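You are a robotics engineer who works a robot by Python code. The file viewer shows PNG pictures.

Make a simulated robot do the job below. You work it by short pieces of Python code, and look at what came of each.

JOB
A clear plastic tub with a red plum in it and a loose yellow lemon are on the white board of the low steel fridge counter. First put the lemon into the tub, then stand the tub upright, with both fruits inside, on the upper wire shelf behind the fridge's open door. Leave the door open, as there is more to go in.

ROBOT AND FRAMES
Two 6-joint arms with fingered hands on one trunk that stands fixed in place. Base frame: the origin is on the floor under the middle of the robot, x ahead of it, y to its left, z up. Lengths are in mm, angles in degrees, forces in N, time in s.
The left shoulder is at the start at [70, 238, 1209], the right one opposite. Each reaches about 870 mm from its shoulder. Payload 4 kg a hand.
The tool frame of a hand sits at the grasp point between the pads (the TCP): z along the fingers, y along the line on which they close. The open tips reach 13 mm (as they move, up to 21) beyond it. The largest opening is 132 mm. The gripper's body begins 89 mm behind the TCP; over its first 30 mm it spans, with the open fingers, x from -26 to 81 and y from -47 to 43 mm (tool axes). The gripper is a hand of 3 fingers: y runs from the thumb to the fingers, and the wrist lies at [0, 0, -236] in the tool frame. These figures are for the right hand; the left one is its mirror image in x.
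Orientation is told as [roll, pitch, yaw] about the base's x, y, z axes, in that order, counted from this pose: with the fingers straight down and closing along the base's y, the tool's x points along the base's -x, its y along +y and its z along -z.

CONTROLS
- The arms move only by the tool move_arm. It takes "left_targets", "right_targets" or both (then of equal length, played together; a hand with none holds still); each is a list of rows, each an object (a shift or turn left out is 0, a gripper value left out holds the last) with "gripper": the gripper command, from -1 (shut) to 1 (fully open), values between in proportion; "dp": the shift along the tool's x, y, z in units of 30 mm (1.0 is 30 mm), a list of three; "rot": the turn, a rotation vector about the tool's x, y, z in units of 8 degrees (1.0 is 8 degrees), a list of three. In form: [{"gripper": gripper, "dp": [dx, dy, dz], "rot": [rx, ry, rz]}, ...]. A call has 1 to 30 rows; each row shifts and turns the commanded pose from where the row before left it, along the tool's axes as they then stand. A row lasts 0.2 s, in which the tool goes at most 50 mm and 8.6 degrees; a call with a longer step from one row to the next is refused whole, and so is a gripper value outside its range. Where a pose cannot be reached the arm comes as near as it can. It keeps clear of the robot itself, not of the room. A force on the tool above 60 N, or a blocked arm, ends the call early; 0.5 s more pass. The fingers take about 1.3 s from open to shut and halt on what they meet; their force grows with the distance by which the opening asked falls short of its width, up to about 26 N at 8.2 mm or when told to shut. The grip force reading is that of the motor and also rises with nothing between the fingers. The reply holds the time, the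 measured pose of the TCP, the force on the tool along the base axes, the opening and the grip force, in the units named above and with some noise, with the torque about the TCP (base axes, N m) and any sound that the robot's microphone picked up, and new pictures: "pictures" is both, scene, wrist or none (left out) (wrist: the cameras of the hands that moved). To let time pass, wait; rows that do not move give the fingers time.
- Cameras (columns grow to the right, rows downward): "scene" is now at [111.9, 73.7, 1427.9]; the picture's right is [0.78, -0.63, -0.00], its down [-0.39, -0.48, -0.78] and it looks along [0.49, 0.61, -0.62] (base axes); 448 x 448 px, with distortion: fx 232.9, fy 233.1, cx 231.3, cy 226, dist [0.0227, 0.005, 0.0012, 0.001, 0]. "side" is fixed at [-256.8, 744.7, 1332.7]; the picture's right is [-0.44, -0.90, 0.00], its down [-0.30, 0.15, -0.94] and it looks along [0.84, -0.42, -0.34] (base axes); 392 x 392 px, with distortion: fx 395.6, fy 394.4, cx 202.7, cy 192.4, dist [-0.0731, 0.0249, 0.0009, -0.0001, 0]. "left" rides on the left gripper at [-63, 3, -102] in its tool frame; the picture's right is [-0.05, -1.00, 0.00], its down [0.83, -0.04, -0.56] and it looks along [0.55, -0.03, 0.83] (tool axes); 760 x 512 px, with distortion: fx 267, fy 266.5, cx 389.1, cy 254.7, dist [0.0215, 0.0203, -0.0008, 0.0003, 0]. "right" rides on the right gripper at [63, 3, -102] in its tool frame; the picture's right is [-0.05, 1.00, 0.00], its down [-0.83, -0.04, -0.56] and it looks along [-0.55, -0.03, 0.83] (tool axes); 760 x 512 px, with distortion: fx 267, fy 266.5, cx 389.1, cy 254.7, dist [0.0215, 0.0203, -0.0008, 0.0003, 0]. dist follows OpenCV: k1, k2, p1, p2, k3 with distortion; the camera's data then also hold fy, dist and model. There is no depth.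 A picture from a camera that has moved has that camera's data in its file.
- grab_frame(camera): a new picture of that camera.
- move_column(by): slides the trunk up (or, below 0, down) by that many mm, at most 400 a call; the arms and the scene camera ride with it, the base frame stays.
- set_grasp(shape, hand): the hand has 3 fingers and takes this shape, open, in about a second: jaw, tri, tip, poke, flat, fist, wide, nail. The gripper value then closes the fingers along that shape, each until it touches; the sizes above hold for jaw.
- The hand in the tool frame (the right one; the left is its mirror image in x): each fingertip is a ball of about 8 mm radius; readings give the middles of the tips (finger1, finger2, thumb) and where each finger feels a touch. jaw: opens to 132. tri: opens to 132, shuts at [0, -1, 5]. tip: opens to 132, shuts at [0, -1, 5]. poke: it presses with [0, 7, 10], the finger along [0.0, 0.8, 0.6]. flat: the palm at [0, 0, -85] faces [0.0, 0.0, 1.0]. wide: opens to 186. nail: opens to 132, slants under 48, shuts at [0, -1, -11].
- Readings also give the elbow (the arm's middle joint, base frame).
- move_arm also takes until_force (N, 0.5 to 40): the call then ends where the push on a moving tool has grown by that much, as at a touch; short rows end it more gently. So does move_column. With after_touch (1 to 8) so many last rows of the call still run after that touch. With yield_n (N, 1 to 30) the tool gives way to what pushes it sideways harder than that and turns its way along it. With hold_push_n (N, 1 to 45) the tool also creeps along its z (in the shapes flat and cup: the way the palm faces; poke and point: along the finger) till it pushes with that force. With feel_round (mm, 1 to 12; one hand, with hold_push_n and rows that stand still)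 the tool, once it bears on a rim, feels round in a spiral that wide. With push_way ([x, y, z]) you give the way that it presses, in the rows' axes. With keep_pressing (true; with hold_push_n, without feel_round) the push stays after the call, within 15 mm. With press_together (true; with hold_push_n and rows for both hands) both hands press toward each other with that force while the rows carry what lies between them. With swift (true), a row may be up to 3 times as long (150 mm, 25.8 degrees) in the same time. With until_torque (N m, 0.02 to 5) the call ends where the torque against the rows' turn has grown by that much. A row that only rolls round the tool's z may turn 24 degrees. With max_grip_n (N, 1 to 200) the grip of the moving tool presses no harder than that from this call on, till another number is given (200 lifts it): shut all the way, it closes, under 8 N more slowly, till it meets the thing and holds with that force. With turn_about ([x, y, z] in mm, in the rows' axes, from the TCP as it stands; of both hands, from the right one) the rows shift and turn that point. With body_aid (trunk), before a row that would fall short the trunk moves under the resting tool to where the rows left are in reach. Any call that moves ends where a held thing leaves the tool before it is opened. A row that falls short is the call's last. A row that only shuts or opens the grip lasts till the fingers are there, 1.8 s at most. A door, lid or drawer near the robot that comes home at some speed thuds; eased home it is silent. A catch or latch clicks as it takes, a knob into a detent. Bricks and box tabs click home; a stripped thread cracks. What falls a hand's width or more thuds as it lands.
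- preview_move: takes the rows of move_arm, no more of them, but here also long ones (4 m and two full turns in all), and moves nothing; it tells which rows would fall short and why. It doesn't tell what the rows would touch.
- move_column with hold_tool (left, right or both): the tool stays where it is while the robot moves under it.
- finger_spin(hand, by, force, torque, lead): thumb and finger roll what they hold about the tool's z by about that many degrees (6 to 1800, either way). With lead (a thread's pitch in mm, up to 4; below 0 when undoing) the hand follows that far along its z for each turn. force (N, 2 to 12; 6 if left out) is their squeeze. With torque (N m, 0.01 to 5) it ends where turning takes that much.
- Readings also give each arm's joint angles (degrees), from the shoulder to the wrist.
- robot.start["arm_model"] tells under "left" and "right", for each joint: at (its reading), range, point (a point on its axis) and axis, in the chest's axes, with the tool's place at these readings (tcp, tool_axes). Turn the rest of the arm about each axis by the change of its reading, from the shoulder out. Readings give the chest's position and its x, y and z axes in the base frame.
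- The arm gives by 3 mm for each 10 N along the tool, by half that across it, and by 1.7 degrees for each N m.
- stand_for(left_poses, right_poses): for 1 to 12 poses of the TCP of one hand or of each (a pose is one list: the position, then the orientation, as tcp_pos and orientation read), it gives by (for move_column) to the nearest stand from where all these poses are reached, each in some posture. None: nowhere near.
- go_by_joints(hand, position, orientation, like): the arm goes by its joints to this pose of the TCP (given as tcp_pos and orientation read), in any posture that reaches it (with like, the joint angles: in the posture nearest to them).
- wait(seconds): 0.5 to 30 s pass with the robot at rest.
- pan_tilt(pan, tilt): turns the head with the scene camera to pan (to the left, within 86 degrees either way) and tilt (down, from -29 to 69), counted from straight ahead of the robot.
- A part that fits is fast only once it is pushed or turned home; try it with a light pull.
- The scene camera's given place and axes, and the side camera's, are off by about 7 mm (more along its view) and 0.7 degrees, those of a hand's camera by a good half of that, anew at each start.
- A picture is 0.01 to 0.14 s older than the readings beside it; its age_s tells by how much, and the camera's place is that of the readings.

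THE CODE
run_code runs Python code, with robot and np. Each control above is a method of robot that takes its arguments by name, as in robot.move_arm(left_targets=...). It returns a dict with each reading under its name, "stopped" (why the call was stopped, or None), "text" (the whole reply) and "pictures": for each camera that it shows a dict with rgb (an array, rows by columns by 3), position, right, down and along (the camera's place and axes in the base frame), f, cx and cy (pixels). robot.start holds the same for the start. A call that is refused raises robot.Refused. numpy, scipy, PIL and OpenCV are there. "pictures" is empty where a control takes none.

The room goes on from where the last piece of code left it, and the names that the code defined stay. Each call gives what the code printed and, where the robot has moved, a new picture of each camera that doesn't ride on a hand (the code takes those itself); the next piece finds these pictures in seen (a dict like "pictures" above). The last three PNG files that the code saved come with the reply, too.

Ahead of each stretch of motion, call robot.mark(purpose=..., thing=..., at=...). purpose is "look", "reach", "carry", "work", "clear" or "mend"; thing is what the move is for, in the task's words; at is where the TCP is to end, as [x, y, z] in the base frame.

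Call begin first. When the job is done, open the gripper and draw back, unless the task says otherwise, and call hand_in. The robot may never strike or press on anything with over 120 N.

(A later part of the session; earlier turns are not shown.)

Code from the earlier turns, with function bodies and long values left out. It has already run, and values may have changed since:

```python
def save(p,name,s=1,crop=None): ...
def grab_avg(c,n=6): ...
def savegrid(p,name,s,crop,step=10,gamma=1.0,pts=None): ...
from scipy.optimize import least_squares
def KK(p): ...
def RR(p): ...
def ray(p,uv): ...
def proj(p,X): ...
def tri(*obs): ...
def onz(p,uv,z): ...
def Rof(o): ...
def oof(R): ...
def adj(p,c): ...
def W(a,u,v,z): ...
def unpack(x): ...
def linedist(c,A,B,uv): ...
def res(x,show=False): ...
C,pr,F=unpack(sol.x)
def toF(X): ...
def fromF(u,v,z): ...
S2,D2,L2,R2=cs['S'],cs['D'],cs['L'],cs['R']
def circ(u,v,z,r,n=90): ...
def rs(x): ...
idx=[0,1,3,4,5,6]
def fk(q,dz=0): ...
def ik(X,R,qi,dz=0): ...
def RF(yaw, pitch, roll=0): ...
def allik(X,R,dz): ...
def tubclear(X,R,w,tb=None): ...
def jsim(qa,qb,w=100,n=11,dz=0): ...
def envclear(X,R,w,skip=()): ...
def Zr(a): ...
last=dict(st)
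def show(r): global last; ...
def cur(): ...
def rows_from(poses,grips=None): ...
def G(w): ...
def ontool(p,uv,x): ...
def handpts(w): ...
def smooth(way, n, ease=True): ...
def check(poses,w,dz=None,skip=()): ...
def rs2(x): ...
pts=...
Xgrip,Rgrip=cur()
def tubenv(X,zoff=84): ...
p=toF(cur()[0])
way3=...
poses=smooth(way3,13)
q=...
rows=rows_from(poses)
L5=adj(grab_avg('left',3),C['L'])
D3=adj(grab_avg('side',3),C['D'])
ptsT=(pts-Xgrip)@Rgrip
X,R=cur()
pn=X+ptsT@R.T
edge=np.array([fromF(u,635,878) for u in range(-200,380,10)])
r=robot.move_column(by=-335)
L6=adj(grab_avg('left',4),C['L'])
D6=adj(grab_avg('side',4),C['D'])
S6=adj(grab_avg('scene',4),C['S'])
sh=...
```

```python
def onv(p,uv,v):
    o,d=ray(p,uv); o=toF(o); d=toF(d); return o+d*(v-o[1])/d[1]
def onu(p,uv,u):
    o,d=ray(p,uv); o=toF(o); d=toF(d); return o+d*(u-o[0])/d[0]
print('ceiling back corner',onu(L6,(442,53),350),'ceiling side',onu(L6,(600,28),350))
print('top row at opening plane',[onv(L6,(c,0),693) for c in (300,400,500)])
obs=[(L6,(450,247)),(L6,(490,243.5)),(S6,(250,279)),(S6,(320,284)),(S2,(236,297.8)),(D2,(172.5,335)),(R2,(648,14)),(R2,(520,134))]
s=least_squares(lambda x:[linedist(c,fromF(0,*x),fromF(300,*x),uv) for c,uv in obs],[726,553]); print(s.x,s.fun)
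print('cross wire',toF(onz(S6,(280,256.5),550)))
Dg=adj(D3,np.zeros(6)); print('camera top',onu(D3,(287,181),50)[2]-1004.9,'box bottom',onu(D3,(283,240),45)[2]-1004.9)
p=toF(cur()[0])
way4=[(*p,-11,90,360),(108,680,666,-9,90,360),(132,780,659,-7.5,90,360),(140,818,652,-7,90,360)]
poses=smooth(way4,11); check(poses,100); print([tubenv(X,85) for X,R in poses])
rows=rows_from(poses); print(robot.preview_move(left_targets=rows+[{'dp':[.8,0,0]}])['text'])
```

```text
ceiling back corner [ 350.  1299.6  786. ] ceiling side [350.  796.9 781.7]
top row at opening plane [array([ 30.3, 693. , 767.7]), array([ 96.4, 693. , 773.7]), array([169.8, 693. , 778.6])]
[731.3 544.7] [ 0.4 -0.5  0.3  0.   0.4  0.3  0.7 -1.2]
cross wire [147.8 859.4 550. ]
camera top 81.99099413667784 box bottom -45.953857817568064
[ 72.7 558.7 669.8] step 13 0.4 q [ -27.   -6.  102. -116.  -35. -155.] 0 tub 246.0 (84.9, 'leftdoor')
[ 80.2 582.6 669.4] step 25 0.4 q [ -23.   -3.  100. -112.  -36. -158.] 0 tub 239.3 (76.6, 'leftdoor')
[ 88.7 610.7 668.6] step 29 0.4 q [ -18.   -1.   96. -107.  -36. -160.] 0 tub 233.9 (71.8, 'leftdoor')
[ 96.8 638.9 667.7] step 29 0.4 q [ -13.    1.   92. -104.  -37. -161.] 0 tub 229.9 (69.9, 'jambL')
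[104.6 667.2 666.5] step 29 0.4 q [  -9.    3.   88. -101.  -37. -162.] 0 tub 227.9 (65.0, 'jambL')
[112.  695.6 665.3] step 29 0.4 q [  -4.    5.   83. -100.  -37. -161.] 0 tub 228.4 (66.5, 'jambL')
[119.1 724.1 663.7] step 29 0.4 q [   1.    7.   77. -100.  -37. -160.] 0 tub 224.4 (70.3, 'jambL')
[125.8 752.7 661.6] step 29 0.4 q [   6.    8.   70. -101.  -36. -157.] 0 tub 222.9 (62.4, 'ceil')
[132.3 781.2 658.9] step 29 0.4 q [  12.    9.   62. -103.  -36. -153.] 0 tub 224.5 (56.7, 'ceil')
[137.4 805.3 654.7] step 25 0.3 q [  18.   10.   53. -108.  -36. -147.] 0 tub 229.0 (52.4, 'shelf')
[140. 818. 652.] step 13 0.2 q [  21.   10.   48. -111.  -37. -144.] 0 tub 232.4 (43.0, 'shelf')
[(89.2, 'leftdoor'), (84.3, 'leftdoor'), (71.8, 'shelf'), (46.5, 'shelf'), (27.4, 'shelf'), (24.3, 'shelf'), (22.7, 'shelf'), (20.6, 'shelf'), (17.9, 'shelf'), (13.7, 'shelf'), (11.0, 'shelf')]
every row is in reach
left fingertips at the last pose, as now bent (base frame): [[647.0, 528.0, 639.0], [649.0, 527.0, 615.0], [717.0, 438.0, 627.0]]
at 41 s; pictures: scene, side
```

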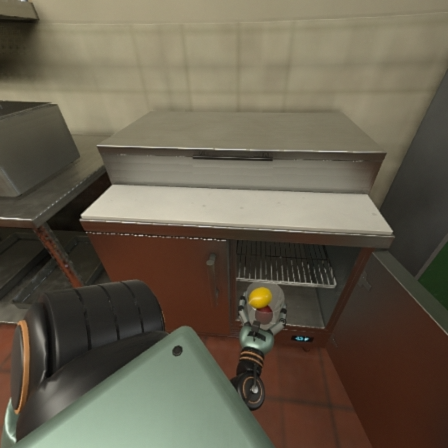

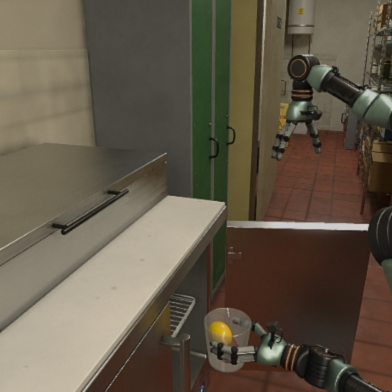

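```python
r=robot.move_arm(left_targets=rows); show(r)
if r['stopped'] is None:
    X0,R0=cur(); Rs=RF(-7,90)
    poses=[(np.r_[X0[:2],z],Rs) for z in np.arange(X0[2]-5,618,-3.)]
    r=robot.move_arm(left_targets=rows_from(poses),until_force=3); show(r); print(r['text'][:300])
L7=adj(grab_avg('left',4),C['L']); S7=adj(grab_avg('scene',4),C['S']); D7=adj(grab_avg('side',4),C['D'])
X,R=cur(); pn=X+ptsT@R.T
savegrid(L7,'a.png',1.7,(0,0,760,512),step=40,pts=proj(L7,pn),gamma=.7)
savegrid(S7,'b.png',6,(200,200,380,350),gamma=.7)
savegrid(D7,'c.png',5,(130,230,330,392),gamma=.7)
print(r['left_fingertips'],r.get('left_touch'),r['left_torque'])
```

```text
stop None t 44.3 F-pos [139.7 819.7 649.9] ori [-26.1, -89.9, 63.8] f [-0.8, -0.5, -2.8] w 99.5 gf 16.1 q [20.1, 10.1, 0.0, 49.1, -110.1, -36.3, -144.1] chest [3.8, 1.3, 1075.4]
stop stopped in row 9 (left hand): the force on the tool changed by as much as was asked; the commanded pose now lies on the row's line, as far along as the tool got t 46.6 F-pos [141.  819.5 628.3] ori [-68.6, -89.9, 106.4] f [0.3, -0.1, 0.2] w 99.4 gf 15.5 q [23.6, 9.4, 0.0, 39.4, -118.5, -39.0, -134.7] chest [3.1, 0.6, 1074.3]
time_s: 46.6
left_tcp_pos: [680.3, 478.1, 628.3]
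left_orientation: [-68.6, -89.9, 106.4]
left_contact_force: [0.3, -0.1, 0.2]
left_torque: [0.01, -0.01, -0.02]
left_grip_width: 99.4
left_finger_force: 15.5
left_shape: jaw
left_fingertips: [[-11.9, 58.2, 5.9], [12.0, 56.1, 5.6], [0.0, -56.3, 5.2]]
le
[[-11.9, 58.2, 5.9], [12.0, 56.1, 5.6], [0.0, -56.3, 5.2]] [[-11.9, 53.6, 7.1], [11.2, 50.7, 5.9], [-1.0, -51.1, -6.5]] [0.01, -0.01, -0.02]
at 47 s; pictures: scene, side, a.png, b.png, c.png
```

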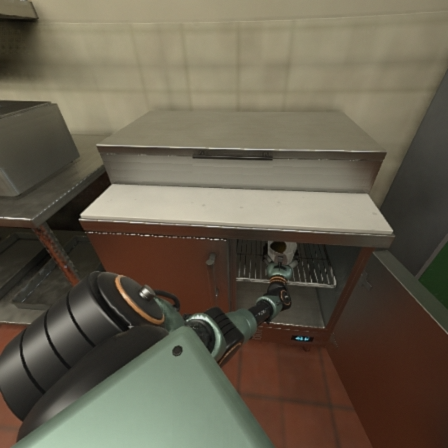

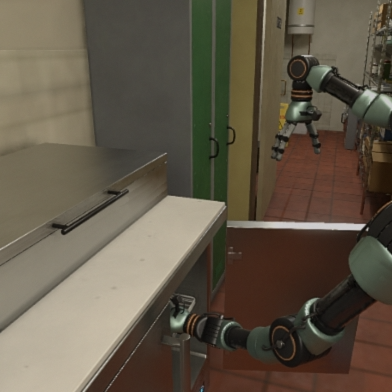

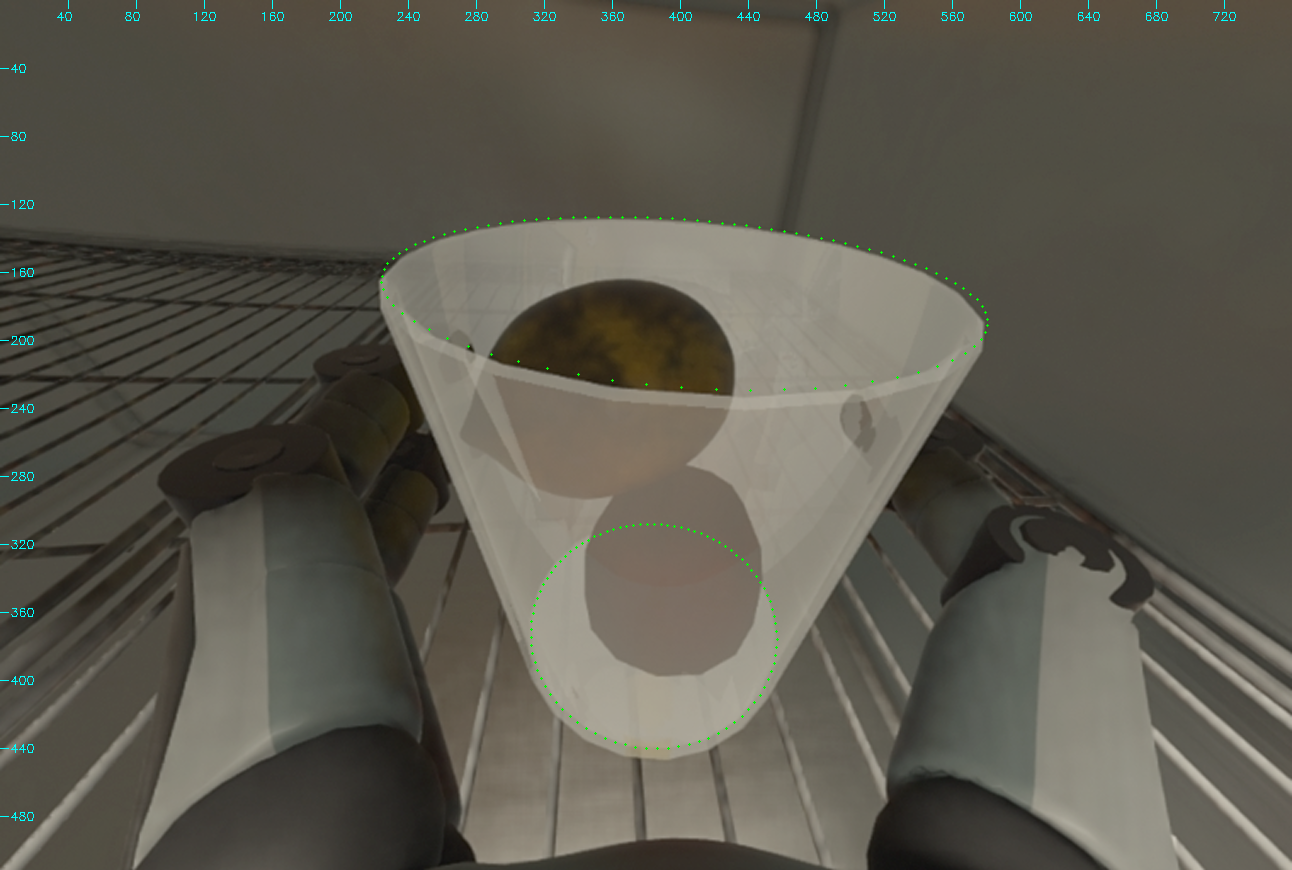

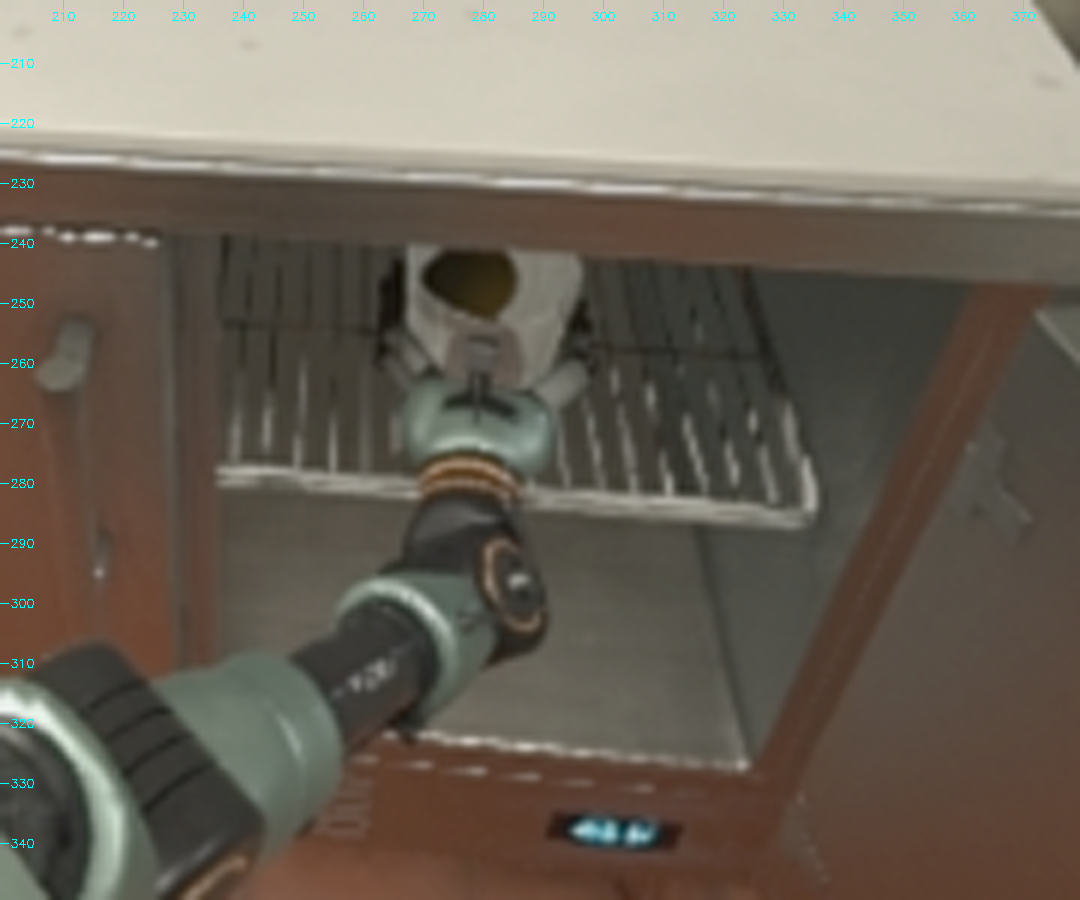

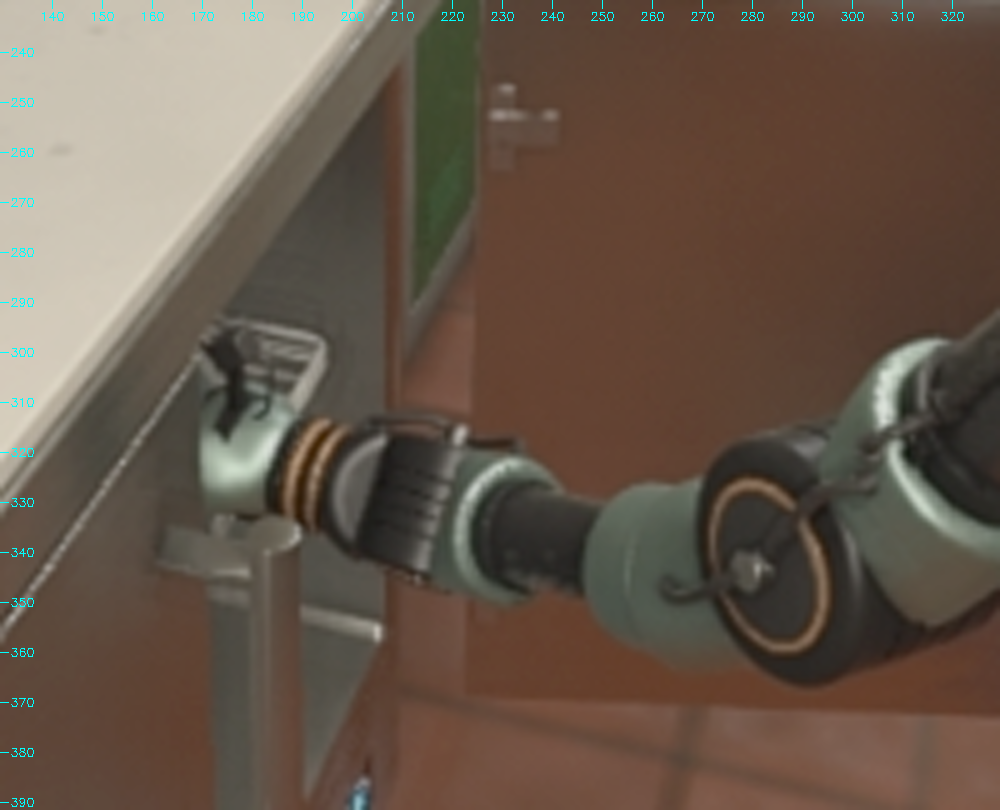

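```python
X0,R0=cur(); p=toF(X0); Rs=RF(-7,90); zf=toF(Rs[:,2])
way5=[(*p,-7,90,360),(*(p-zf*85+[0,0,2]),-7,90,360),(104,650,640,-9,90,360),(82,565,650,-11,90,360)]
poses=smooth(way5,9)
rows=[{'gripper':1}]+rows_from(poses)
pv=robot.preview_move(left_targets=rows); print(pv['text'])
if 'every row is in reach' in pv['text']:
    robot.mark(purpose='clear',thing='tub',at=[float(a) for a in poses[-1][0]])
    r=robot.move_arm(left_targets=rows); show(r); print(r['text'][-260:])
L8=adj(grab_avg('left',4),C['L']); S8=adj(grab_avg('scene',4),C['S'])
savegrid(L8,'a.png',3,(180,60,600,340),step=40,pts=proj(L8,pn),gamma=.7)
savegrid(S8,'b.png',6,(200,200,380,350),gamma=.7)
```

```text
every row is in reach
left fingertips at the last pose, as now bent (base frame): [[429.0, 392.0, 661.0], [430.0, 390.0, 637.0], [492.0, 297.0, 649.0]]
stop None t 50.3 F-pos [ 81.6 564.4 652. ] ori [76.0, -89.7, -41.9] f [0.5, 0.0, 0.2] w 132.2 gf 0.0 q [-24.3, -5.6, 0.0, 97.8, -118.9, -36.8, -151.7] chest [1.9, 0.3, 1074.2]
, 1187.2]
left joints allow a turn about the tool's z of: [20.0, -320.0]
trunk travel left (down, up): [-520.0, 420.0]
chest position: [1.9, 0.3, 1074.2]
chest axes: [[1.0, 0.0, -0.0023], [0.0, 1.0, -0.0007], [0.0023, 0.0007, 1.0]]
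head pan, tilt: [50.8, 38.4]
at 50 s; pictures: scene, side, a.png, b.png
```

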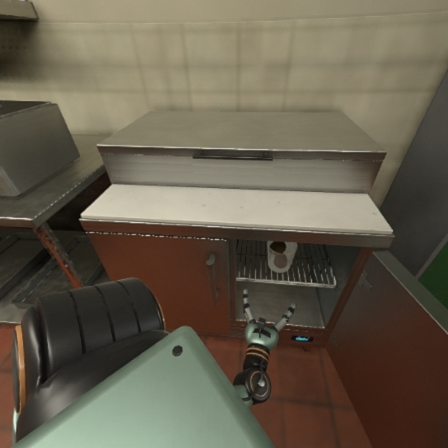

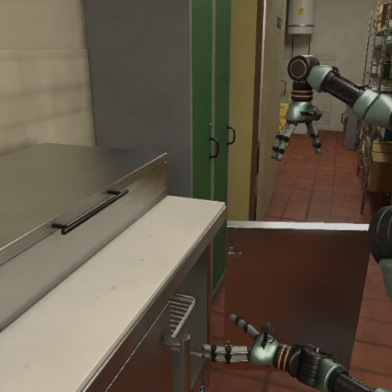

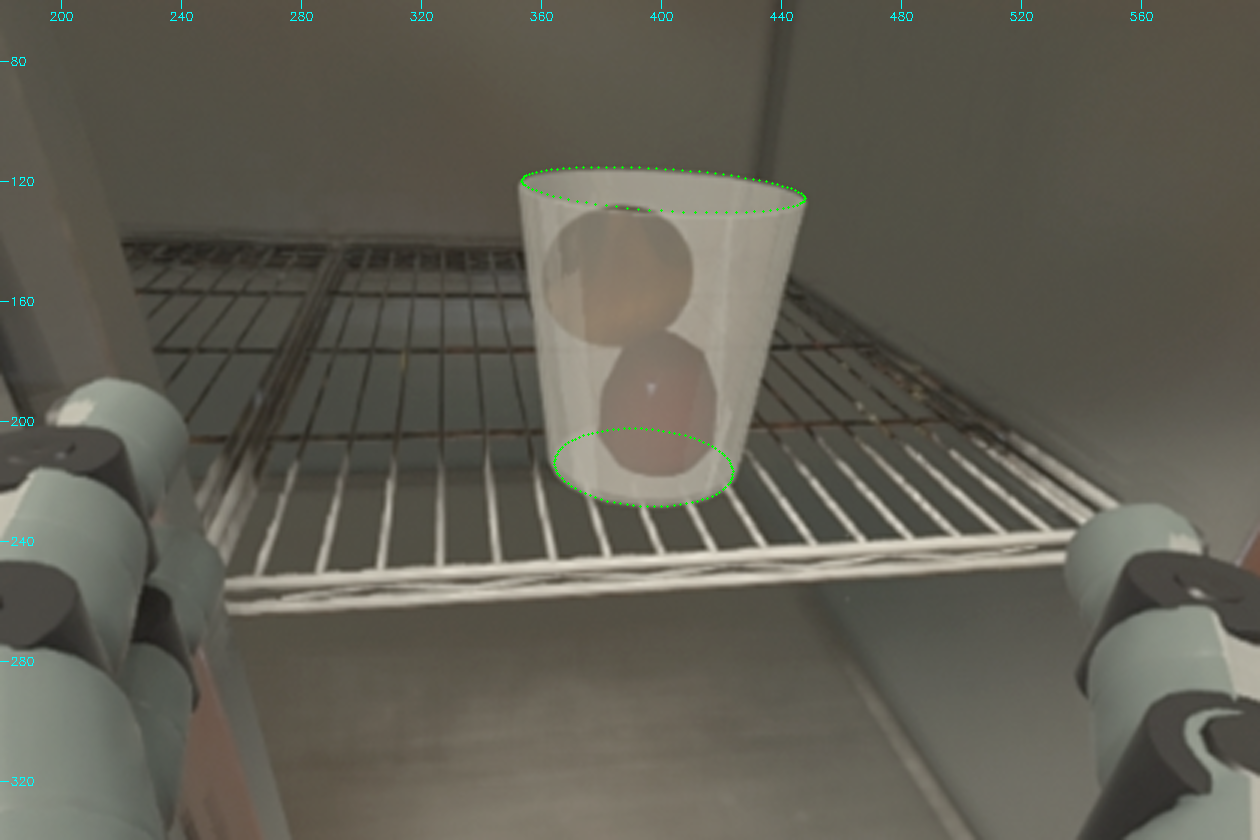

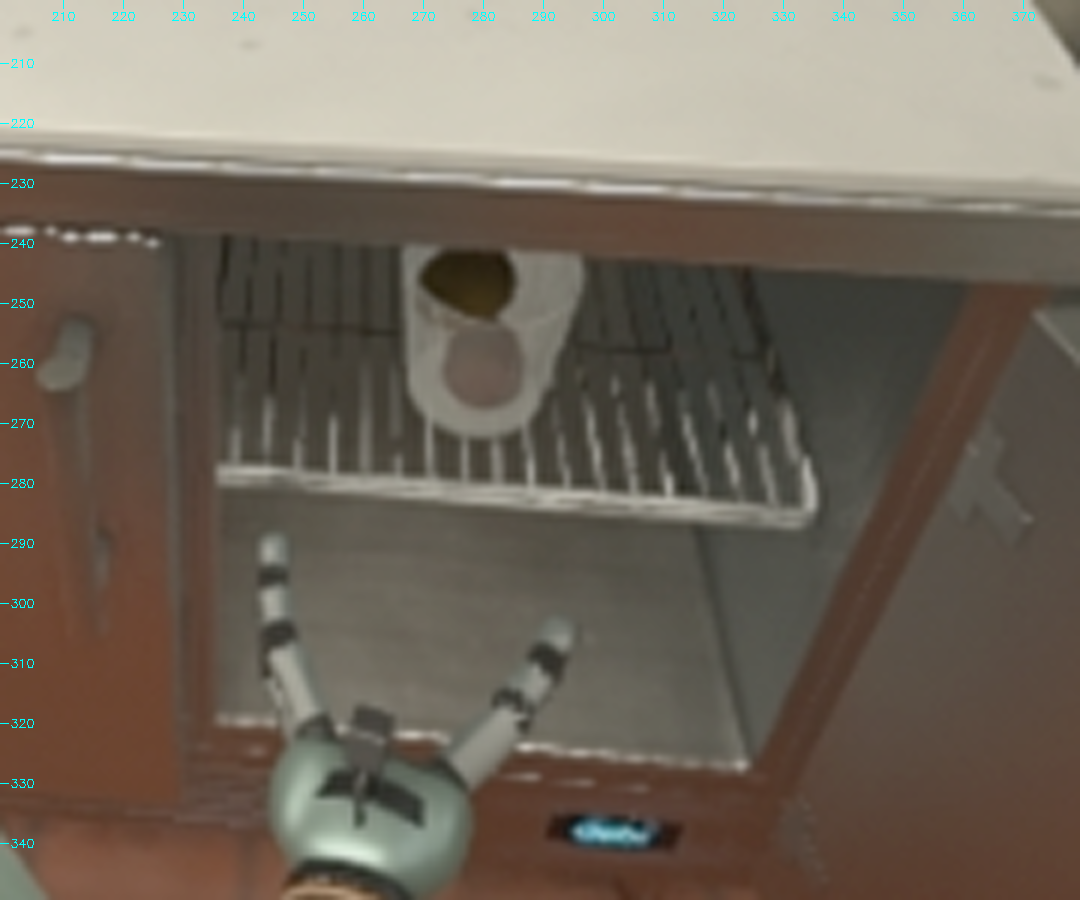

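Request:
hand_in()

```text
Handed in.
```

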